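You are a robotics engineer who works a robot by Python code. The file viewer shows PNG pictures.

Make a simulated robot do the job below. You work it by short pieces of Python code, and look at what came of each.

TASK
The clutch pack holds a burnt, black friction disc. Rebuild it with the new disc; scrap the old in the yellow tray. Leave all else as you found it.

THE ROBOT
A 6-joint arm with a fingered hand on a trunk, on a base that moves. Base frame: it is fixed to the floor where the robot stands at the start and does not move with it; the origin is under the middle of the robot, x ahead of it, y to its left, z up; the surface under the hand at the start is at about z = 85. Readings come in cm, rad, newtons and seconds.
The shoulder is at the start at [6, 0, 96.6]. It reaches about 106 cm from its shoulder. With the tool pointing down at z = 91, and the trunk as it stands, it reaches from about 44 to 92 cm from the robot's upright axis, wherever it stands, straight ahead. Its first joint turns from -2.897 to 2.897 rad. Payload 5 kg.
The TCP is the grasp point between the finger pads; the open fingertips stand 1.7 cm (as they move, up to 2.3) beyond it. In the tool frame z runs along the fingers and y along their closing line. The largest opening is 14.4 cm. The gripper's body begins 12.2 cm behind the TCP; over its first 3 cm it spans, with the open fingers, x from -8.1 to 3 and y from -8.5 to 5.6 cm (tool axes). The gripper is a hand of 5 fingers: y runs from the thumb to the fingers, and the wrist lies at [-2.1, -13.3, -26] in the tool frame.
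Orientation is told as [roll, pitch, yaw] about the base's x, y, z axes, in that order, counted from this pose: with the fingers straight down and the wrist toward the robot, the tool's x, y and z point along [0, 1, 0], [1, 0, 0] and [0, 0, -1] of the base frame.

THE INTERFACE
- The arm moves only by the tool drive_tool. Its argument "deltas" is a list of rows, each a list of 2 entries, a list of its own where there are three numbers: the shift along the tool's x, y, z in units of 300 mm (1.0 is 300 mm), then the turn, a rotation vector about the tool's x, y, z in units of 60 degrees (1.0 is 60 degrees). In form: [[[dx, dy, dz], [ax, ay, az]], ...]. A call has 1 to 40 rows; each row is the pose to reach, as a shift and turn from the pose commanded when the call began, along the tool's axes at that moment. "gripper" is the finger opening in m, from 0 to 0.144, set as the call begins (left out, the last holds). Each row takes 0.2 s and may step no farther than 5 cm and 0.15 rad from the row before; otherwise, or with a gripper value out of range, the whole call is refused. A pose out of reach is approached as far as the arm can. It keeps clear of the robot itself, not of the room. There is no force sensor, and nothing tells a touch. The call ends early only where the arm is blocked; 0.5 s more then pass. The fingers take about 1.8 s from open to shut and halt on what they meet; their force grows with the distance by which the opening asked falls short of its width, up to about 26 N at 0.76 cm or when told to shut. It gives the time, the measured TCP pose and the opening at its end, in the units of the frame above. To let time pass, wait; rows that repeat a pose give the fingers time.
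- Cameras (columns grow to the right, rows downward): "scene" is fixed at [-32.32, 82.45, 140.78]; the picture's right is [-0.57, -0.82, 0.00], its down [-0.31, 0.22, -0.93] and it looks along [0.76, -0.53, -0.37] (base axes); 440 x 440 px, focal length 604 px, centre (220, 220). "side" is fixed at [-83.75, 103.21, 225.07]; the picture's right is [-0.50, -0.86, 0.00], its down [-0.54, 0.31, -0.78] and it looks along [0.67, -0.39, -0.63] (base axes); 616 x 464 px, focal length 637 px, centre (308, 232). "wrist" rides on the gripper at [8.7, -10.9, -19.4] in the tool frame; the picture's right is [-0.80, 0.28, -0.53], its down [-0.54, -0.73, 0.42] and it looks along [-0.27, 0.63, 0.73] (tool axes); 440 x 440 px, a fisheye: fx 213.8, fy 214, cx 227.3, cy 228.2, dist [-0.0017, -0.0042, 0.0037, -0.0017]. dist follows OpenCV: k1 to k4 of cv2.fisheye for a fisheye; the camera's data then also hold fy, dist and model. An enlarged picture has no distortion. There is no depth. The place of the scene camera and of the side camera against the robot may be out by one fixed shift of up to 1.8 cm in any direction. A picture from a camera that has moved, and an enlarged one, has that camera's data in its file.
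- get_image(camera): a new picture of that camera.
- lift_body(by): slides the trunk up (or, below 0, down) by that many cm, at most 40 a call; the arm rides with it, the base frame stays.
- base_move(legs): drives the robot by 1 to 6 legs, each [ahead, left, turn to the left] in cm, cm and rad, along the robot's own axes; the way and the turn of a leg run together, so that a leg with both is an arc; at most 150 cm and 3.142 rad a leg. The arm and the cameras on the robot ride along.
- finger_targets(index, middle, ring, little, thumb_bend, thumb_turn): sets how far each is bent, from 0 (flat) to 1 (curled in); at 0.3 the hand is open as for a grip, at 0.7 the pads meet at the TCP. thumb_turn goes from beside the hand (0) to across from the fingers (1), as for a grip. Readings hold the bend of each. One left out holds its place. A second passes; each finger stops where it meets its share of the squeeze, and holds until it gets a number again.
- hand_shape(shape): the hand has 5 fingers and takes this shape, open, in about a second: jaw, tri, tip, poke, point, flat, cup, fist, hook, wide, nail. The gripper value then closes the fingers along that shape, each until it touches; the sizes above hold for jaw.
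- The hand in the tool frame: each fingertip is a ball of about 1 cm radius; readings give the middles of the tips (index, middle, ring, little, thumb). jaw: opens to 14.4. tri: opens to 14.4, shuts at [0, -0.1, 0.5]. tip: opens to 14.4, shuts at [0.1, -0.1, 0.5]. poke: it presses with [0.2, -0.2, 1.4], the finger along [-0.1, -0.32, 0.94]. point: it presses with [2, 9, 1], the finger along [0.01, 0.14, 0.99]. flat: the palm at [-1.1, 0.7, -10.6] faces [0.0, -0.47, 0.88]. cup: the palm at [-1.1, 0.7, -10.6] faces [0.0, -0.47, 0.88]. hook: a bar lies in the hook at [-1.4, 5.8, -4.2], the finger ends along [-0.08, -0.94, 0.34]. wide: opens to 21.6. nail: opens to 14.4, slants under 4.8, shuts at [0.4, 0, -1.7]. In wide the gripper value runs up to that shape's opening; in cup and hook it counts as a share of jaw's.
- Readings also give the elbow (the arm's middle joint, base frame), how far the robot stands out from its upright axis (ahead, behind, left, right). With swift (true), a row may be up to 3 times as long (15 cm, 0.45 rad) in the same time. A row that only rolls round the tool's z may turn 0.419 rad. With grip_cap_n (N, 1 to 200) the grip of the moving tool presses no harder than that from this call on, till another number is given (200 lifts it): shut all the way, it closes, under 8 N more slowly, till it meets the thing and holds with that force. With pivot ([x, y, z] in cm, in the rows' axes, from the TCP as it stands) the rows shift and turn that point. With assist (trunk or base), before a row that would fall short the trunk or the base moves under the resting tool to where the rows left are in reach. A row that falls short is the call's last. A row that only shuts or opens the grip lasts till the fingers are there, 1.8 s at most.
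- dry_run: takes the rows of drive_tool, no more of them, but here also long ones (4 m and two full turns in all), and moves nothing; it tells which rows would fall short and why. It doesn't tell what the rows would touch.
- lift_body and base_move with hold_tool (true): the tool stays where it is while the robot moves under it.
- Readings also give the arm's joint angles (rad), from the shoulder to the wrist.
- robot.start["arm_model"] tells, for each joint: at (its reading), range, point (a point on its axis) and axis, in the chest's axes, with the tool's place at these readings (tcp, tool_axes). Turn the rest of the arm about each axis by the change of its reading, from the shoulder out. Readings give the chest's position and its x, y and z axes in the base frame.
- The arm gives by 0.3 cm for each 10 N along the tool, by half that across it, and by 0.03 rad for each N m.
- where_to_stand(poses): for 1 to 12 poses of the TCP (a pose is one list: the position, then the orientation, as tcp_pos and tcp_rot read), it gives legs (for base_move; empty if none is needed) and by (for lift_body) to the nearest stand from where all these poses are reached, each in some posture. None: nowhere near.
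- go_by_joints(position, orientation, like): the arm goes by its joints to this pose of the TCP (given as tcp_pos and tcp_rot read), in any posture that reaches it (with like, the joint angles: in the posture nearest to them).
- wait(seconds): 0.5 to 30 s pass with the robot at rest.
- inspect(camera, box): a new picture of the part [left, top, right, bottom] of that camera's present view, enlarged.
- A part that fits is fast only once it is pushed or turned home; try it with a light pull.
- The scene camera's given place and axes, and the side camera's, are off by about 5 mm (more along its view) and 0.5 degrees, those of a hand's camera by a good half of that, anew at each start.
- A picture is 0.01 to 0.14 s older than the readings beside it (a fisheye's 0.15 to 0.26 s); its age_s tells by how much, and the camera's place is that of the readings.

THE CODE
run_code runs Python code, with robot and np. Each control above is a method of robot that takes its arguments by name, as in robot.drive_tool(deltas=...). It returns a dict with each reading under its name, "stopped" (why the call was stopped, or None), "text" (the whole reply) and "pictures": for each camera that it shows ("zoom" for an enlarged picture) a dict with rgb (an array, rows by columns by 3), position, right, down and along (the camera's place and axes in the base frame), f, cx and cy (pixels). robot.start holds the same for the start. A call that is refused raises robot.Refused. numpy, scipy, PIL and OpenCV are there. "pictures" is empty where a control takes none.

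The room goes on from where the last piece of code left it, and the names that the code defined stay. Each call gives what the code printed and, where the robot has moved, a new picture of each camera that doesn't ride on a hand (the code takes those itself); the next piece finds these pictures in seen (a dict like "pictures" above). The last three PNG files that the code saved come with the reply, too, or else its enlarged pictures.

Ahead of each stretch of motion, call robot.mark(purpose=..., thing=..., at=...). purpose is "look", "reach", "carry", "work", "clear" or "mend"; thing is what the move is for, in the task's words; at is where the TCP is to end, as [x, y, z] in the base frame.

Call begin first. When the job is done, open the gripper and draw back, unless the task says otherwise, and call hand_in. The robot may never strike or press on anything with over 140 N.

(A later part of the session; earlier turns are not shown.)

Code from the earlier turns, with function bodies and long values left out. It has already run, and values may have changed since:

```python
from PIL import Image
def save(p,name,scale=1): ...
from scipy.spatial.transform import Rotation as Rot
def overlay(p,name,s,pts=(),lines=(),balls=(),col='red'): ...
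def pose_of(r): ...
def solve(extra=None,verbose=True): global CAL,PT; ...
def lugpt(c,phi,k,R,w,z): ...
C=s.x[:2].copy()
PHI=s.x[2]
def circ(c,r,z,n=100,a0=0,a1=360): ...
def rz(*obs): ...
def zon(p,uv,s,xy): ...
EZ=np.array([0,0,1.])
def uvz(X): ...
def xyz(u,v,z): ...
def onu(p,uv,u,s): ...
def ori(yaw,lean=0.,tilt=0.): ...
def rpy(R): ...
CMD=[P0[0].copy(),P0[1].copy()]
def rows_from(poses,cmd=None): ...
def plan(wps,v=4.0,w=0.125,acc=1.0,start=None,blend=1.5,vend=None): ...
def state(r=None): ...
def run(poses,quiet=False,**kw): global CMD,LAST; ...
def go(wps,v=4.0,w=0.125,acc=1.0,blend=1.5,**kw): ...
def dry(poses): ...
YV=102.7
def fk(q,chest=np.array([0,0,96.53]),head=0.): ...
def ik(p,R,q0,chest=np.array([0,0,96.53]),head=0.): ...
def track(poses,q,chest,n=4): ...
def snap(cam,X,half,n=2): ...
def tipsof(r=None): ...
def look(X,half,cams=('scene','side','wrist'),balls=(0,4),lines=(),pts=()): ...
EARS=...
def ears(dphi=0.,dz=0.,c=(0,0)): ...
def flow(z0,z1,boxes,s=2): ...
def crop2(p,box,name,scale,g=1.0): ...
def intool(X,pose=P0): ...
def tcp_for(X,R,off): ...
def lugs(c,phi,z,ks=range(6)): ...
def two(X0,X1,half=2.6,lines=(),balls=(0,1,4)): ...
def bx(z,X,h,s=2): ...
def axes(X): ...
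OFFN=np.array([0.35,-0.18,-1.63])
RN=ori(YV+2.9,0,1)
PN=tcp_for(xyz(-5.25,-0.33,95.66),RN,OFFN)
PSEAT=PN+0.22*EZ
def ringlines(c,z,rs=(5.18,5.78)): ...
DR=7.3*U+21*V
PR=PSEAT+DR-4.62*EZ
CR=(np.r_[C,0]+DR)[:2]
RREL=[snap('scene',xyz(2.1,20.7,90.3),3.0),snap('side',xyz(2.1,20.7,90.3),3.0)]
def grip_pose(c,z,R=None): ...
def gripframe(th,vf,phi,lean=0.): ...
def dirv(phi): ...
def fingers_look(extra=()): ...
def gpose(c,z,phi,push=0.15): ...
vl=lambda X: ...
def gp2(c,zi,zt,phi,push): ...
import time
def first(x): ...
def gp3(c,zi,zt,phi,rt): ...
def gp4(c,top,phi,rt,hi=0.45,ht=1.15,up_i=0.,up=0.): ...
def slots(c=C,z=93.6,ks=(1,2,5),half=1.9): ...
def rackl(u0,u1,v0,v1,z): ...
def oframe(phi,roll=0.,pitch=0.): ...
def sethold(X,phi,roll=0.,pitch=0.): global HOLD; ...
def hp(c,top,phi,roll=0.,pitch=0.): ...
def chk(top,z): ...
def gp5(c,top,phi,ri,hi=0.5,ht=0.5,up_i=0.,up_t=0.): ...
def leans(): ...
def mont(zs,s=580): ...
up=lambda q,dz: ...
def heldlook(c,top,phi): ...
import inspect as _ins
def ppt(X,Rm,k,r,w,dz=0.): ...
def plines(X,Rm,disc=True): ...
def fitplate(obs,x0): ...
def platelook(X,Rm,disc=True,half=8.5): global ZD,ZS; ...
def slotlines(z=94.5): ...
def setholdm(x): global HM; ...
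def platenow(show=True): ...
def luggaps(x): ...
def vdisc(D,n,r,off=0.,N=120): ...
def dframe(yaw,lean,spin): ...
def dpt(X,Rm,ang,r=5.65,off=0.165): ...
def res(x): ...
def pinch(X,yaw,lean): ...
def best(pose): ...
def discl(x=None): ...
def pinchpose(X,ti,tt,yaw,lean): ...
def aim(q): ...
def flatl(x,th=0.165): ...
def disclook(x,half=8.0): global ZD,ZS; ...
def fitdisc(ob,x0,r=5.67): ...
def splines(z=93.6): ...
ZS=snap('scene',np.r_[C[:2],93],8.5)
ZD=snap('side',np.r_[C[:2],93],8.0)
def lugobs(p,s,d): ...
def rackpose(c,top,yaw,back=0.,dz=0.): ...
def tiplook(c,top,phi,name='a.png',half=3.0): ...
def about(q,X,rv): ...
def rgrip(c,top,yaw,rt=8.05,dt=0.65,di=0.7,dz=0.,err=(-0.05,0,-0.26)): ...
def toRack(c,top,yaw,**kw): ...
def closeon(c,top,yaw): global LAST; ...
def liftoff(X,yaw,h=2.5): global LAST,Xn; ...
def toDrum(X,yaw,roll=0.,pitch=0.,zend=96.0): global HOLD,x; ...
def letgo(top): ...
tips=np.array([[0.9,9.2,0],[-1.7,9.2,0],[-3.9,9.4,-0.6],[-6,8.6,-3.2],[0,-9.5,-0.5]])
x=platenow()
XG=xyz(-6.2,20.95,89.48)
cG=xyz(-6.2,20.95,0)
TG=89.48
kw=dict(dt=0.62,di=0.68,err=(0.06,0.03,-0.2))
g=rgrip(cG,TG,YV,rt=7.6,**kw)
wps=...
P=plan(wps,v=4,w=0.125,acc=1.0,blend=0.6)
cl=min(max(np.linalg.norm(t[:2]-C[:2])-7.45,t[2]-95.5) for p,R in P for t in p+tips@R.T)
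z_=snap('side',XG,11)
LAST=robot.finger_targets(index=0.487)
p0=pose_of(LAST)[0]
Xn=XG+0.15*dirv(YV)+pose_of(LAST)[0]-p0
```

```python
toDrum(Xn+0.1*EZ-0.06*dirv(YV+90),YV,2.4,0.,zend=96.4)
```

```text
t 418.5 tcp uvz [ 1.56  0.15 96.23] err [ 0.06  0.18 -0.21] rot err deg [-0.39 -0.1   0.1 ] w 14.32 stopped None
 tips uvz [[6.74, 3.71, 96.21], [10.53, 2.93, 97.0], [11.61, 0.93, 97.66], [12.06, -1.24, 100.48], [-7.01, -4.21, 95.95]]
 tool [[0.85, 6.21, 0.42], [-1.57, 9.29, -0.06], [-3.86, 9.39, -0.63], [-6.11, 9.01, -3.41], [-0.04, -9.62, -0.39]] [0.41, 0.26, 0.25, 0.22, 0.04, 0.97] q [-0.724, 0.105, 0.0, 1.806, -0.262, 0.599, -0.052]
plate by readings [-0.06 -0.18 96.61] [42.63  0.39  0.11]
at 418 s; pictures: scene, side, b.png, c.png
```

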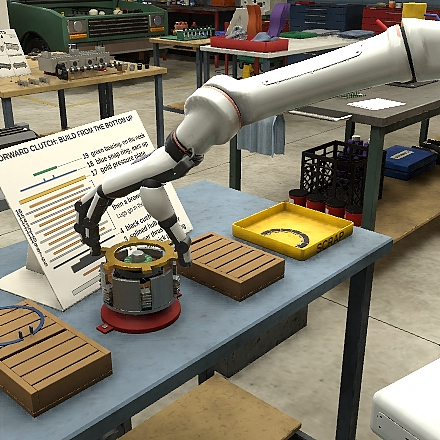

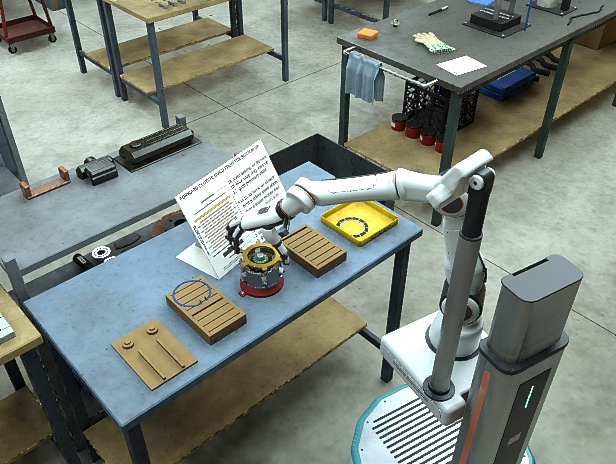

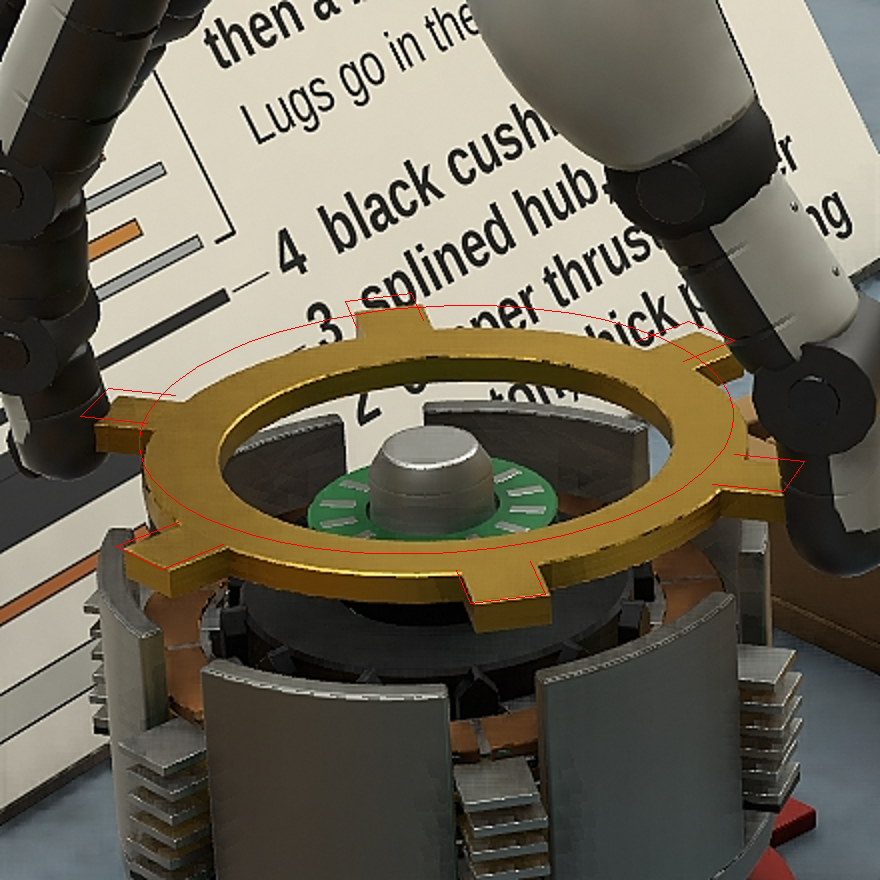

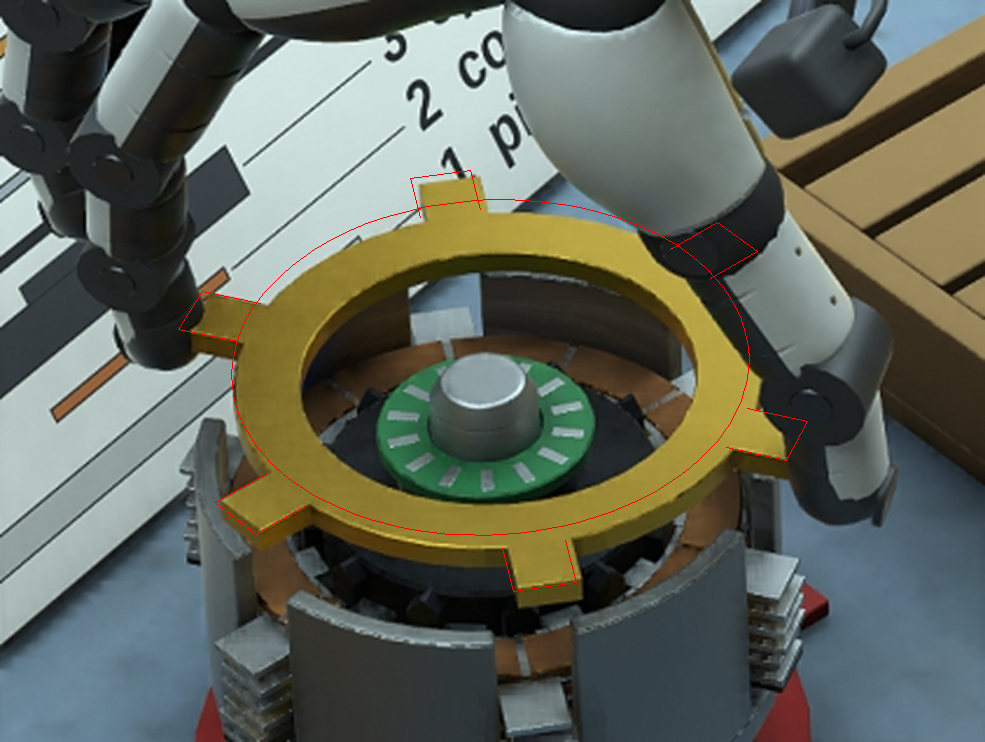

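```python
obs=lugobs(ZS,2,{0:[None,(95,423)],1:[(123,549),(169,570)],2:[(474,603),(550,596)],4:[(743,349),None],5:[(424,304),(355,311)]})
obs+=lugobs(ZD,1.6,{0:[None,(191,334)],1:[(221,504),(260,533)],2:[(517,589),(581,581)],5:[(480,176),(419,183)]})
x=fitplate(obs,x); luggaps(x)
setholdm(x); HOLD=HM
CC=xyz(0.05,0.0,0)
go([hp(CC,95.7,PHI,-0.1,0),hp(CC,95.08,PHI,-0.1,0)],v=0.8,acc=0.5,blend=0.1)
x=platenow(); luggaps(x); platelook(x[:3],oframe(*x[3:]),disc=False); slots(z=94.6,half=1.6).save('a.png')
```

```text
fit uvz [-0.04 -0.39 96.41] phi,roll,pitch [42.09  1.08 -0.5 ] res [-4.5  0.8  1.2  0.1  0.3  1.2  0.7  1.1 -0.1 -1.5  1.3 -0.8 -0.6 -0.2  1.6  0.3 -3.6 -2.2  0.6 -1.8  0.4  0.1  0.3  0.8 -0.2  0.1  1.   0.5  1.8  1.2]
lug: tangential offset, top z [(0, -0.39, 96.36), (1, -0.02, 96.49), (2, 0.29, 96.54), (3, 0.25, 96.47), (4, -0.11, 96.34), (5, -0.43, 96.29)]
t 419.5 tcp uvz [ 1.55  0.47 95.  ] err [ 0.1   0.09 -0.08] rot err deg [-0.28  0.    0.25] w 14.32 stopped None
 tips uvz [[6.71, 4.06, 95.05], [10.49, 3.32, 95.9], [11.56, 1.33, 96.6], [11.98, -0.81, 99.45], [-6.99, -3.95, 94.6]]
 tool [[0.85, 6.21, 0.42], [-1.57, 9.29, -0.06], [-3.86, 9.39, -0.63], [-6.11, 9.01, -3.41], [-0.04, -9.62, -0.39]] [0.41, 0.26, 0.25, 0.22, 0.04, 0.97] q [-0.737, 0.112, 0.0, 1.829, -0.286, 0.552, -0.016]
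plate by readings [-0.05 -0.08 95.16] [42.48  0.14  0.14]
lug: tangential offset, top z [(0, -0.07, 95.18), (1, 0.03, 95.18), (2, 0.07, 95.17), (3, 0.02, 95.15), (4, -0.08, 95.14), (5, -0.13, 95.16)]
at 419 s; pictures: scene, side, b.png, c.png, a.png
```

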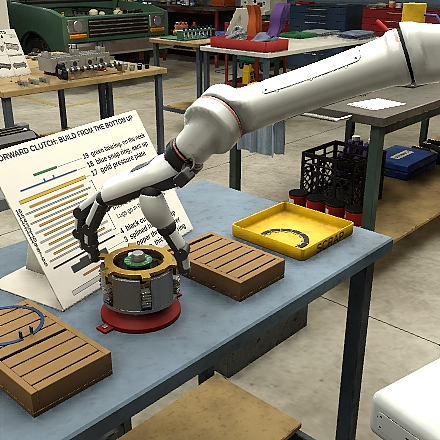

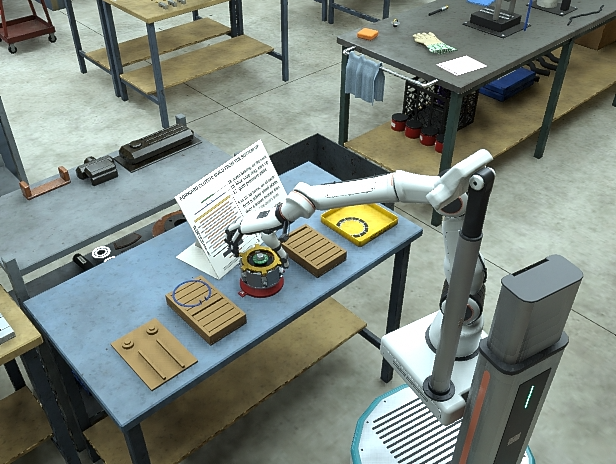

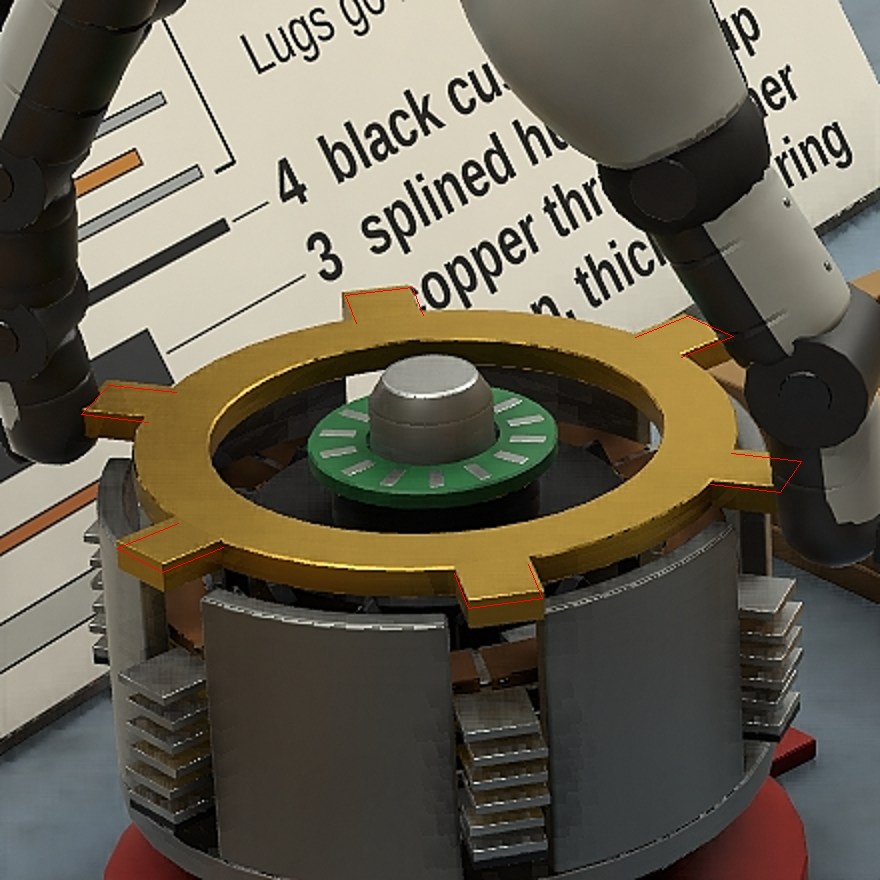

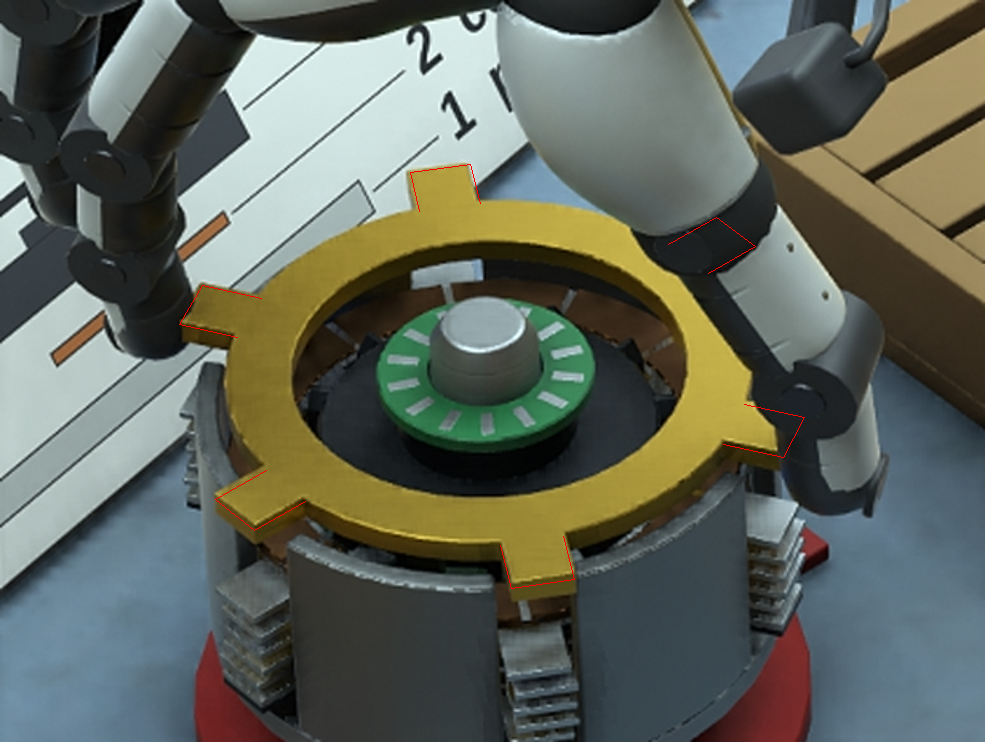

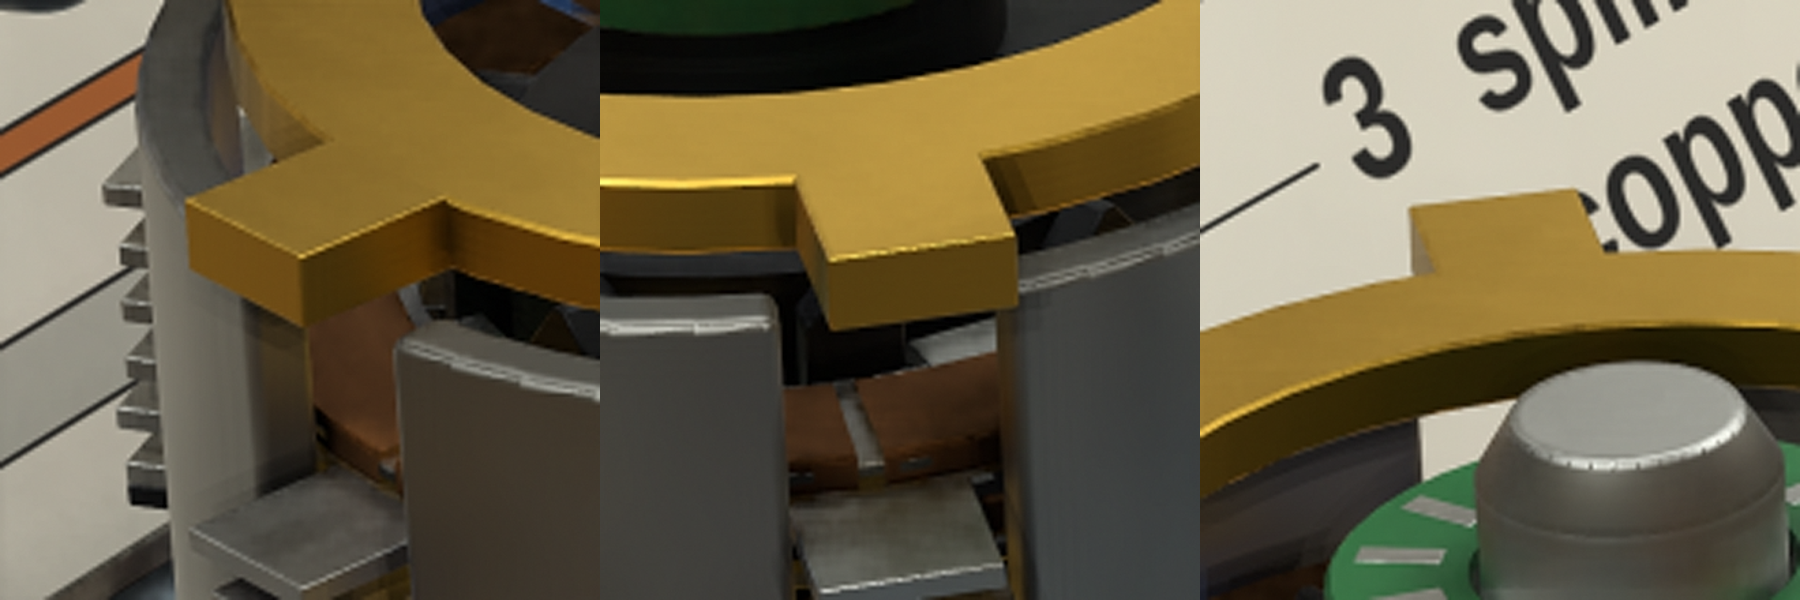

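```python
CC=xyz(0.10,0.04,0)
go([hp(CC,95.05,PHI-0.2,-0.3,0)+(0.15,),hp(CC,93.55,PHI-0.2,-0.3,0)+(0.45,)],v=0.5,acc=0.4,blend=0.02)
x=platenow(); luggaps(x); platelook(x[:3],oframe(*x[3:]),disc=False); slots(z=93.4,half=1.9).save('a.png')
```

```text
t 420.7 tcp uvz [ 1.74  0.73 93.57] err [-0.04 -0.13 -0.18] rot err deg [-0.02  0.19  0.04] w 14.32 stopped None
 tips uvz [[6.9, 4.32, 93.61], [10.67, 3.58, 94.5], [11.74, 1.6, 95.21], [12.15, -0.52, 98.09], [-6.79, -3.7, 93.16]]
 tool [[0.85, 6.21, 0.42], [-1.57, 9.29, -0.06], [-3.86, 9.39, -0.63], [-6.11, 9.01, -3.41], [-0.04, -9.62, -0.39]] [0.41, 0.26, 0.25, 0.22, 0.04, 0.97] q [-0.74, 0.127, 0.0, 1.852, -0.307, 0.51, 0.026]
plate by readings [ 0.14  0.17 93.73] [42.49 -0.38  0.18]
lug: tangential offset, top z [(0, 0.06, 93.75), (1, -0.16, 93.7), (2, -0.24, 93.68), (3, -0.11, 93.71), (4, 0.11, 93.75), (5, 0.19, 93.77)]
at 421 s; pictures: scene, side, b.png, c.png, a.png
```

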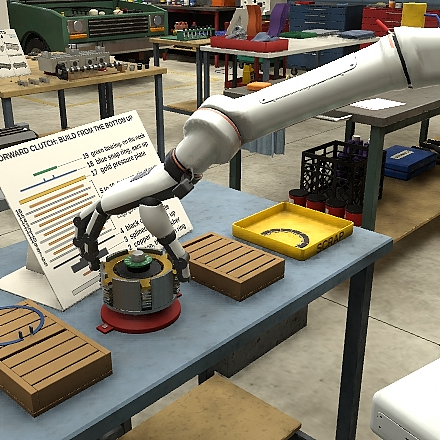

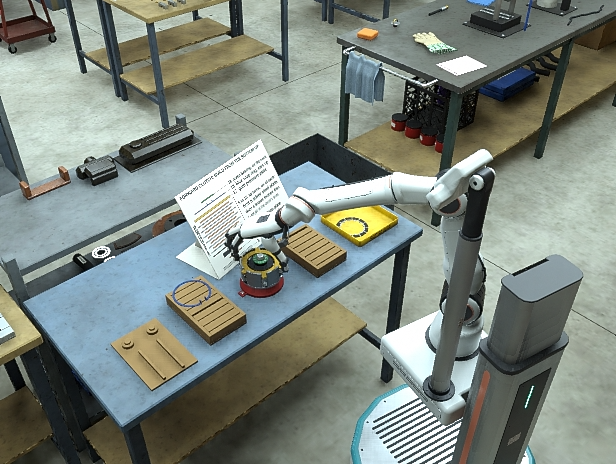

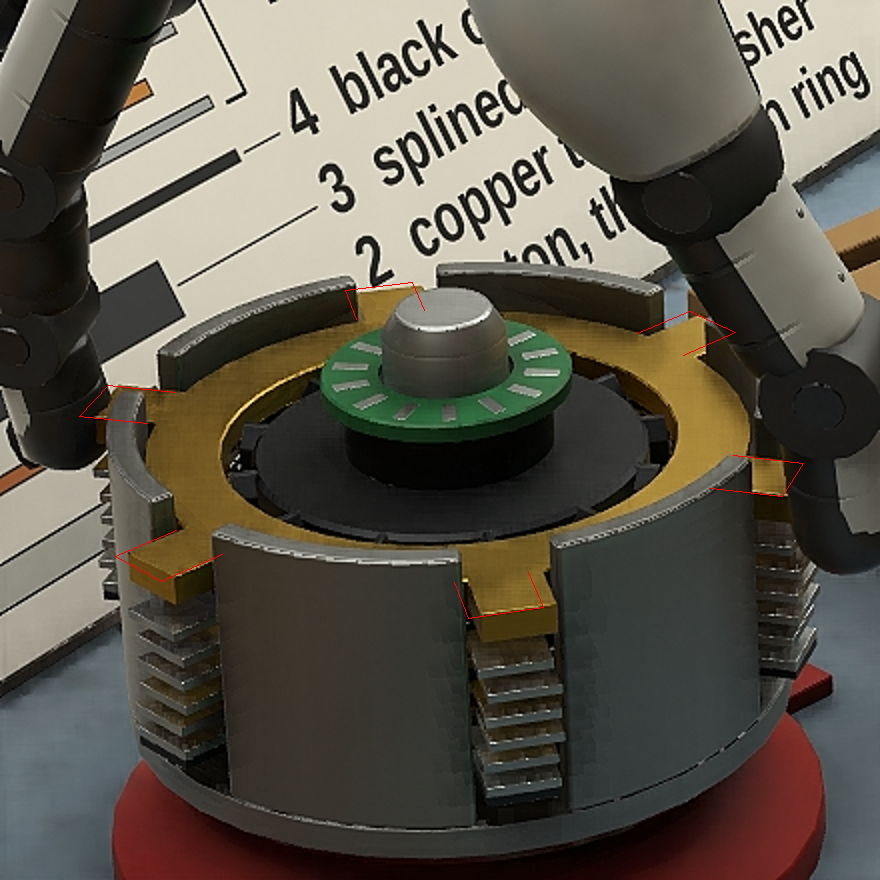

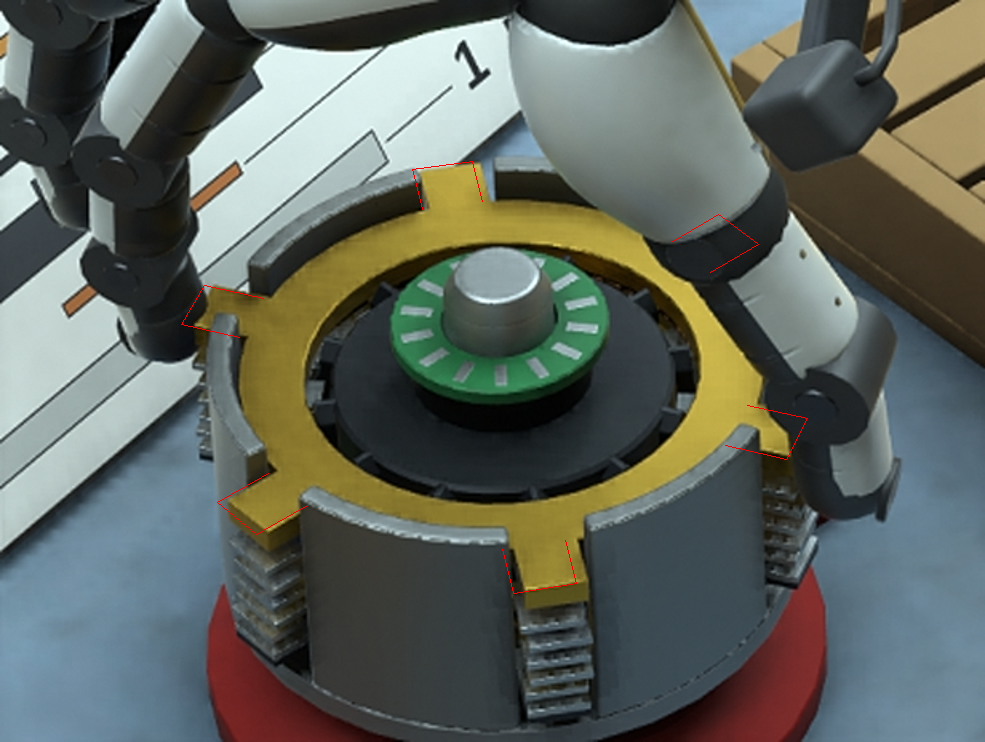

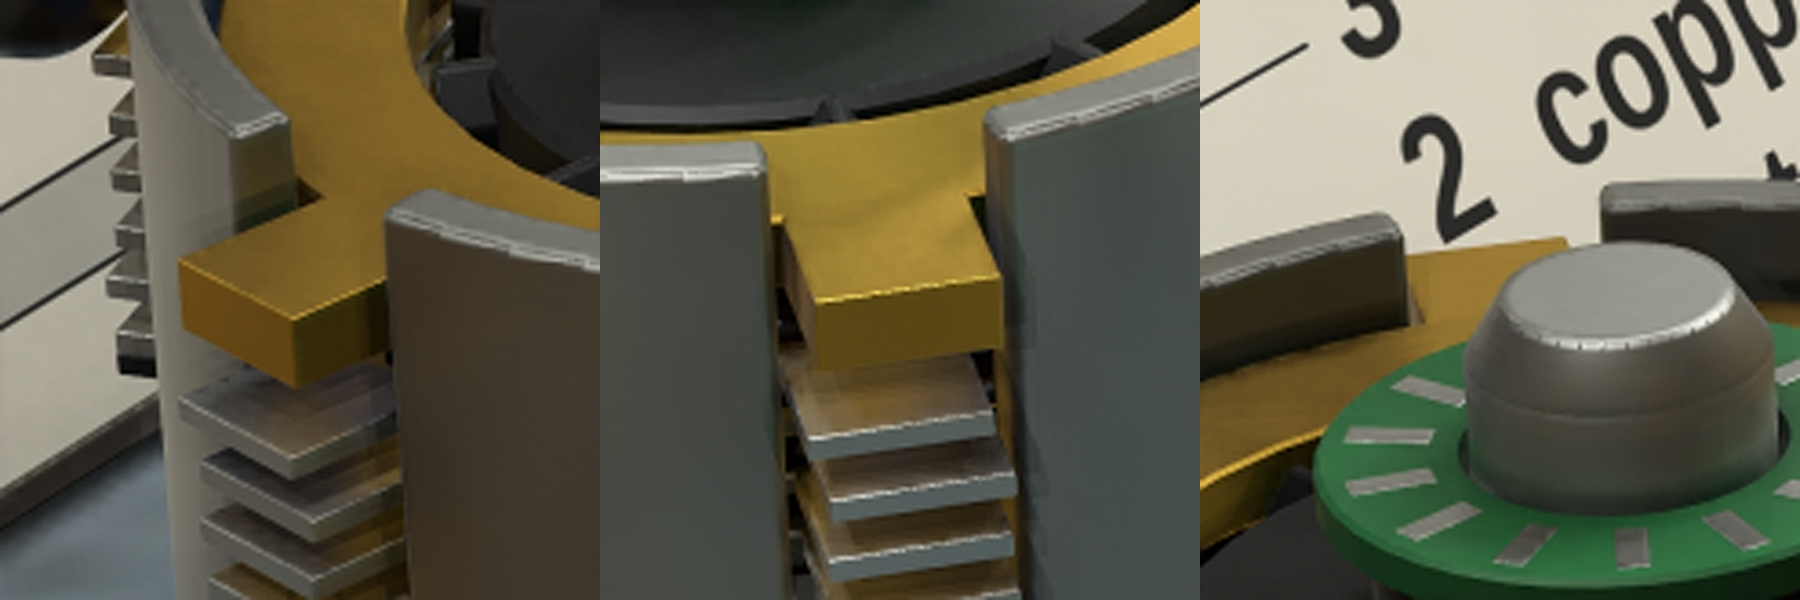

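```python
def letgo2(top,thing):
    q1=(CMD[0]-0.6*dirv(PHI),CMD[1]); q2=up(q1,2.2)
    robot.mark(purpose='clear',thing=thing,at=list(map(float,q2[0])))
    run([tuple(CMD)]*4+plan([q1,q2],v=1.2,acc=0.6,blend=0.2),gripper=0.171)
    ims=[]
    for k in (1,2,3):
        zz=snap('scene',np.r_[C[:2],top-0.3]+6.5*dirv(PHI+60*k),2.2); overlay(zz,'a.png',2,lines=lugs(C,PHI,top,[k])); ims.append(Image.open('a.png').resize((600,600)))
    Mo=Image.new('RGB',(1800,600))
    for j,im in enumerate(ims): Mo.paste(im,(600*j,0))
    Mo.save('a.png')
letgo2(93.52,'gold pressure plate')
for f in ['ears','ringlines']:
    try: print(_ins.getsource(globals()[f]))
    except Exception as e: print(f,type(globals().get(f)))
print('RN',RN,np.degrees(rpy(RN))); print('PN',uvz(PN),'PSEAT',uvz(PSEAT),'PR',type(PR), uvz(PR) if np.ndim(PR)==1 else None)
print(type(RREL),len(RREL))
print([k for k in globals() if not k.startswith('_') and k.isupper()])
XR=xyz(5,21,89.3)
ZS=snap('scene',XR,9); ZD=snap('side',XR,9); save(ZS,'b.png',2); save(ZD,'c.png',1.6)
```

```text
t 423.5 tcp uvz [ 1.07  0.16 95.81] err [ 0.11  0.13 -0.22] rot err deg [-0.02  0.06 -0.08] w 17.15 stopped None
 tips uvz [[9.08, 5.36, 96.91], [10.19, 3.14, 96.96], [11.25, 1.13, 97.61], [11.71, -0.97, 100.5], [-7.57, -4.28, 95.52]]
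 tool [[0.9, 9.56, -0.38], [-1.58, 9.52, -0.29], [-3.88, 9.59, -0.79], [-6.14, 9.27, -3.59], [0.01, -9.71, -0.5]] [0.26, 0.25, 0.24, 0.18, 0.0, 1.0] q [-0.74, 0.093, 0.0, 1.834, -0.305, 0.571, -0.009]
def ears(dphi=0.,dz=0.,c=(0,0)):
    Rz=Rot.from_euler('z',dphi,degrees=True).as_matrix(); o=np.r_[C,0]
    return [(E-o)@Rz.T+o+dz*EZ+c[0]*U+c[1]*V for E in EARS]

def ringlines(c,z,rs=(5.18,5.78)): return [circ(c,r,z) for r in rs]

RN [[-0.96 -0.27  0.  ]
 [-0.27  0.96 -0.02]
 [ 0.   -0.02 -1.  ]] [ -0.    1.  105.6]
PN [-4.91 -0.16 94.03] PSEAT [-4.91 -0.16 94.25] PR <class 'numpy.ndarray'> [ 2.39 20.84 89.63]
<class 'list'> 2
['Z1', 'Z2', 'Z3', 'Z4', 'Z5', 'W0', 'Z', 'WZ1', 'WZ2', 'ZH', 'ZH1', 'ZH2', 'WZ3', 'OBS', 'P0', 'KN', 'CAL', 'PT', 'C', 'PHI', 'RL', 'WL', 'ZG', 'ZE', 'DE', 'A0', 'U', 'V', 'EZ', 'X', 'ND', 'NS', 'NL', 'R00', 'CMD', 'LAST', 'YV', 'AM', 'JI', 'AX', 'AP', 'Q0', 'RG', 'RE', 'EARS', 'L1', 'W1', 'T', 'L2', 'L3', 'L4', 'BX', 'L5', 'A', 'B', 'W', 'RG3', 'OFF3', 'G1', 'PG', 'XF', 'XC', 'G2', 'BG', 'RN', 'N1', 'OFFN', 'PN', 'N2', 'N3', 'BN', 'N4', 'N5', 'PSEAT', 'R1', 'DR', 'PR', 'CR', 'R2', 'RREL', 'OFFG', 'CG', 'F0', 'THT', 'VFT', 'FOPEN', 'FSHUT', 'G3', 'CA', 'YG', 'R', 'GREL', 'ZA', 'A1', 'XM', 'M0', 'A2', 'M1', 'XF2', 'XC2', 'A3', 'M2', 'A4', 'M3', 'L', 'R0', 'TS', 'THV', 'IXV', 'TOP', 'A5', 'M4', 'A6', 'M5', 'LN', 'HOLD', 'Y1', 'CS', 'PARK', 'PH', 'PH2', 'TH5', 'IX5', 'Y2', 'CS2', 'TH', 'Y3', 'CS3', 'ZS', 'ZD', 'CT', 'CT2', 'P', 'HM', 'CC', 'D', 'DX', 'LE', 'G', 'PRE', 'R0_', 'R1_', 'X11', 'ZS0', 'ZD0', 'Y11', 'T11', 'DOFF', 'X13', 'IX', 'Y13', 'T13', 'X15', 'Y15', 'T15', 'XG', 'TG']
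at 424 s; pictures: scene, side, a.png, b.png, c.png
```

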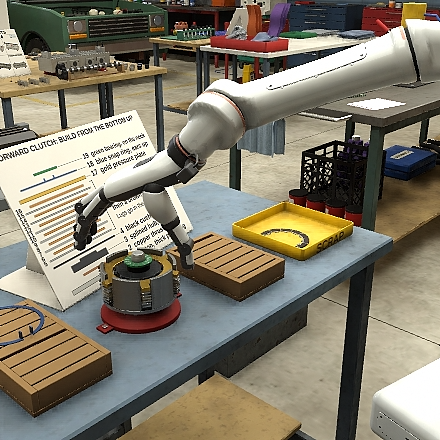

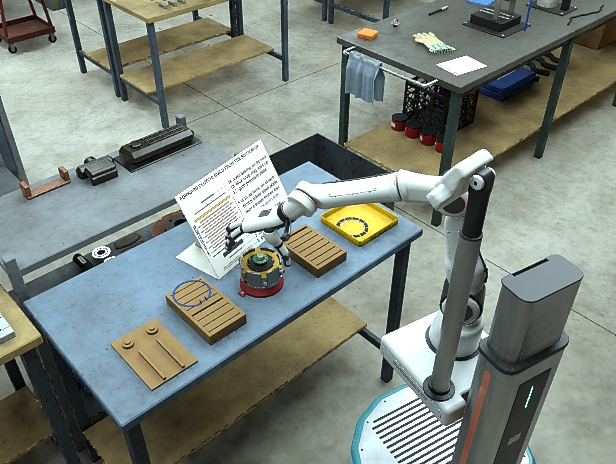

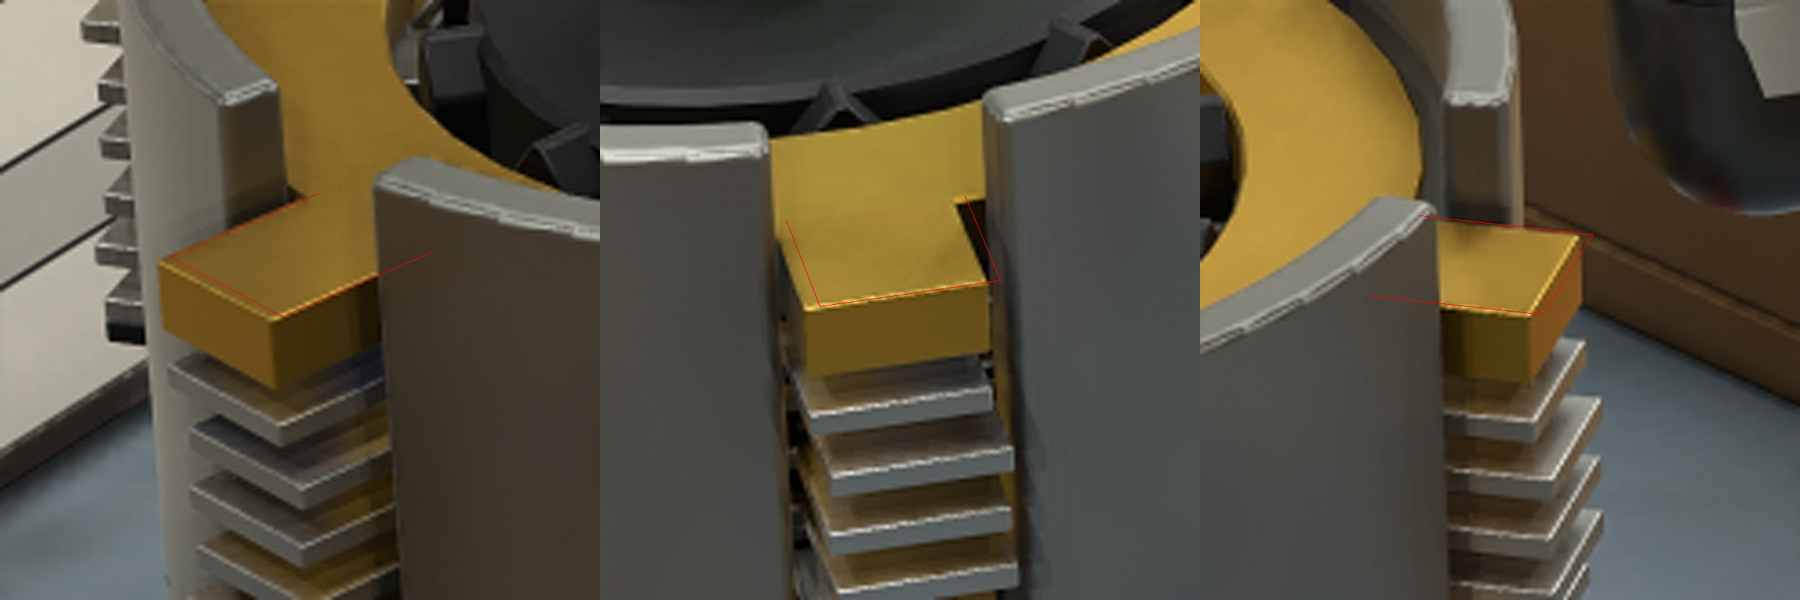

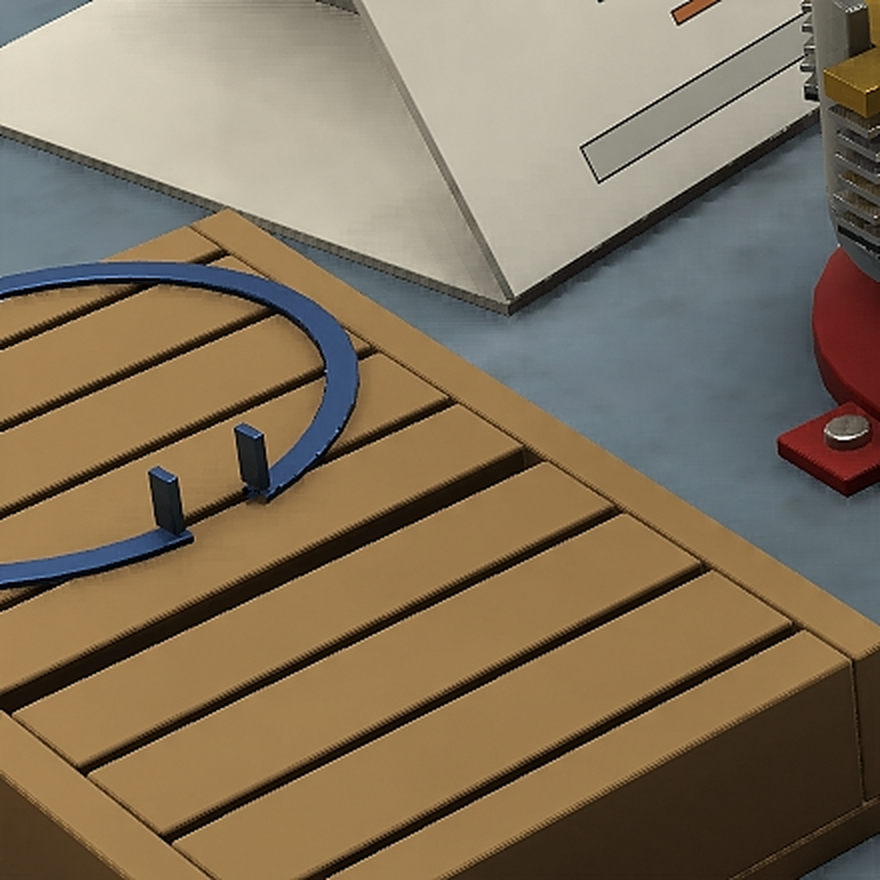

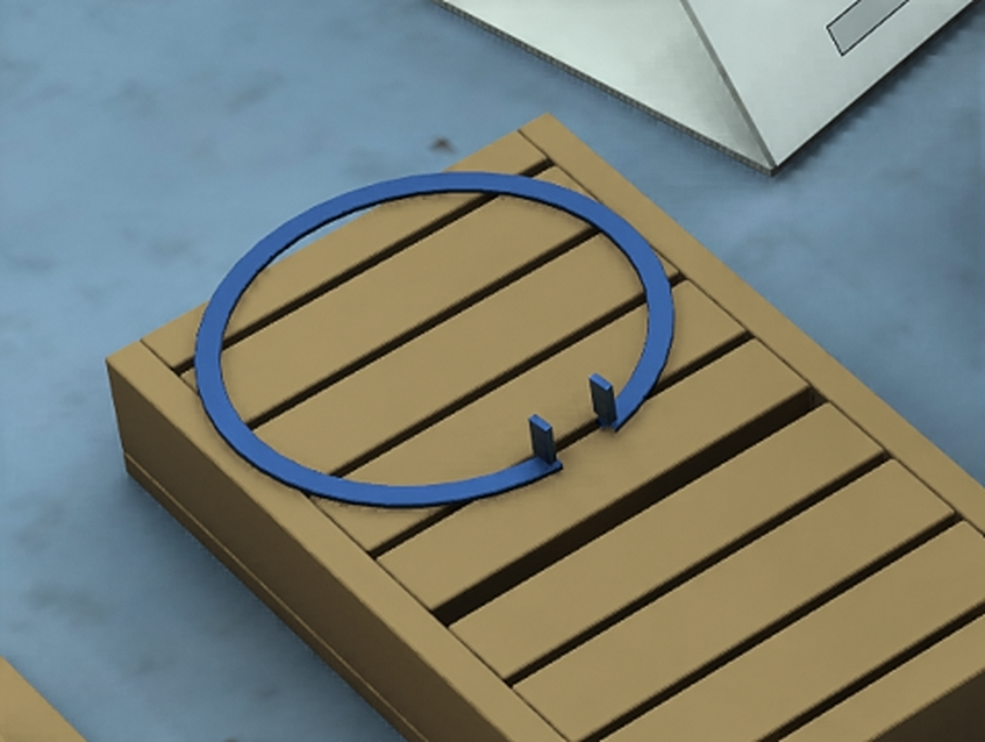

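```python
import linecache
ks=[k for k in linecache.cache if str(k).startswith('code')]
ks=sorted(ks,key=lambda s:int(s[4:]))
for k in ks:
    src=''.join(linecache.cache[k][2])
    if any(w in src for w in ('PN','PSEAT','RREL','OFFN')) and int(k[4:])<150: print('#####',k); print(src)
print(EARS,[uvz(e) for E in EARS for e in E],OFFN,DR,CR)
```

```text
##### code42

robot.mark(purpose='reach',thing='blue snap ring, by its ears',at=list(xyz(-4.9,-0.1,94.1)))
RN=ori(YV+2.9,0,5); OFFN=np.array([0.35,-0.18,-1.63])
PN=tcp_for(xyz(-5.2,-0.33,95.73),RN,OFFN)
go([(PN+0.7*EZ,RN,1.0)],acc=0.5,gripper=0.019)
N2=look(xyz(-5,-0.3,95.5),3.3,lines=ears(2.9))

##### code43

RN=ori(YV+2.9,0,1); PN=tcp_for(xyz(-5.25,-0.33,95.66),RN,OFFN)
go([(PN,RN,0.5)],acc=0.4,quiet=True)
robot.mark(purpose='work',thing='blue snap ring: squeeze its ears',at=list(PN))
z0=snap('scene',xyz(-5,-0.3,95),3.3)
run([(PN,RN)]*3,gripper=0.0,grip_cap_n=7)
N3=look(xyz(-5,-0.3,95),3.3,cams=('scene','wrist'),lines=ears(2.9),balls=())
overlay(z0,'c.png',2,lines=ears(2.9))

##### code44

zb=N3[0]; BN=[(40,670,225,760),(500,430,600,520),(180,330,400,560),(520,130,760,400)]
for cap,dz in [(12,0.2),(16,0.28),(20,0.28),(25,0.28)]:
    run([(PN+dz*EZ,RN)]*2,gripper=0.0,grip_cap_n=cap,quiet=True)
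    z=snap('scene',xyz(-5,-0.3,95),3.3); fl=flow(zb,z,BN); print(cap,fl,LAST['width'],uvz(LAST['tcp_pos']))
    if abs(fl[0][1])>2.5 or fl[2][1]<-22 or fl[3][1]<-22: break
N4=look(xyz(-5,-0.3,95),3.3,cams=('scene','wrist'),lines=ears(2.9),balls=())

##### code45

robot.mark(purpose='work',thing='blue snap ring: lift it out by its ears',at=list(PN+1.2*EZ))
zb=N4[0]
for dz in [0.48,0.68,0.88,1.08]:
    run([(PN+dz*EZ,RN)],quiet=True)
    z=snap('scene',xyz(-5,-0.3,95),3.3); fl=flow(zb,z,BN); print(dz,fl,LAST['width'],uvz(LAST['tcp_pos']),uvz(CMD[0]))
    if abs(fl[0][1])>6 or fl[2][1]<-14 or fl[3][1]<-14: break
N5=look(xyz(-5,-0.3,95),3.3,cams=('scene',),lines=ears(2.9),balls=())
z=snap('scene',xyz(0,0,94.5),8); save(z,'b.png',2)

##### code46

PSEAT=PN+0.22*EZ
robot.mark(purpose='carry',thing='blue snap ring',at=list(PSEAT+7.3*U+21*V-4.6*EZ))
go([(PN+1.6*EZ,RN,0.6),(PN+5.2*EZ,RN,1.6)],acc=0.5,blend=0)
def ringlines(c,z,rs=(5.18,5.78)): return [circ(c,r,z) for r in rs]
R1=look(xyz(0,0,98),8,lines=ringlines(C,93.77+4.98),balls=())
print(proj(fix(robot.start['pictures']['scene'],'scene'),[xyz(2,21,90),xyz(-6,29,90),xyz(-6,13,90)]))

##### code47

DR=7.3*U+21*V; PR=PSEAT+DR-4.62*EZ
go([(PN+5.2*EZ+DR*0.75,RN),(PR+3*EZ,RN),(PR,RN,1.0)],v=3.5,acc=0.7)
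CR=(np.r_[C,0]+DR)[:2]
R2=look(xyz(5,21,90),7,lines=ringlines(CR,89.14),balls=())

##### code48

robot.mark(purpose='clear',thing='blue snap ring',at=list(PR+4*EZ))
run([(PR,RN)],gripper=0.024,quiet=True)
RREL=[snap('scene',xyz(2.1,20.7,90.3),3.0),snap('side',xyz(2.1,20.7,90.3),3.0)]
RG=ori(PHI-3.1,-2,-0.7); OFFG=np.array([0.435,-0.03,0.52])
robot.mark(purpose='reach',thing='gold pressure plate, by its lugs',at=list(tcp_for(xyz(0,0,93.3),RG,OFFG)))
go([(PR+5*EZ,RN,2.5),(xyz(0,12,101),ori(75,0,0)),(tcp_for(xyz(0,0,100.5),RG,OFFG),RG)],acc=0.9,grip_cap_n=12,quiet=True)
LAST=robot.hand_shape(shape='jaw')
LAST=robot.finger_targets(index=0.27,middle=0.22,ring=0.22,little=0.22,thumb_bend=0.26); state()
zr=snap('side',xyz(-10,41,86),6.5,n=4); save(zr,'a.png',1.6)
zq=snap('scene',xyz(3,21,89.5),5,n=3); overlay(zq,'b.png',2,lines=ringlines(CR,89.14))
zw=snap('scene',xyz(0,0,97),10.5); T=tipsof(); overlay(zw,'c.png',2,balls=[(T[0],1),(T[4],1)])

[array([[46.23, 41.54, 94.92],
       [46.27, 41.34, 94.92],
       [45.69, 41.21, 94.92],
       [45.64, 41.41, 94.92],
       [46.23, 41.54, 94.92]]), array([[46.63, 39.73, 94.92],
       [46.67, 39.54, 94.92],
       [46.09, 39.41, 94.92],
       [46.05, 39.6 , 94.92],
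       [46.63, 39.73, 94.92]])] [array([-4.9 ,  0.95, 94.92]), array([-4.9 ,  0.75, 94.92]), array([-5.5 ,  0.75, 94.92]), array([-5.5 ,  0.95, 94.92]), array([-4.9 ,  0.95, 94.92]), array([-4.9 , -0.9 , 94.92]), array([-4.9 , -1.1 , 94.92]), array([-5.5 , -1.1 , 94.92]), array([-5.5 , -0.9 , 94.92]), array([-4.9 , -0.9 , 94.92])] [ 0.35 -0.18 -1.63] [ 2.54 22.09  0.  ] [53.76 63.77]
at 424 s; pictures: none, as the robot has not moved
```

```python
def earsat(E,yaw):
    "ear tops for the middle E between them; yaw of the line between them relative to V"
    o=xyz(-5.2,-0.075,94.92); Rz=Rot.from_euler('z',yaw,degrees=True).as_matrix(); return [(e-o)@Rz.T+E for e in EARS]
E0=xyz(2.1,20.7,90.27)
EA=snap('scene',E0-0.5*EZ,2.0,n=4); EB=snap('side',E0-0.5*EZ,2.6,n=4)
overlay(EA,'a.png',2,lines=earsat(E0,2.9)); overlay(EB,'b.png',1.6,lines=earsat(E0,2.9))
overlay(ZD,'c.png',1.6,lines=ringlines(CR,89.12))
```

```text
at 424 s; pictures: a.png, b.png, c.png
```

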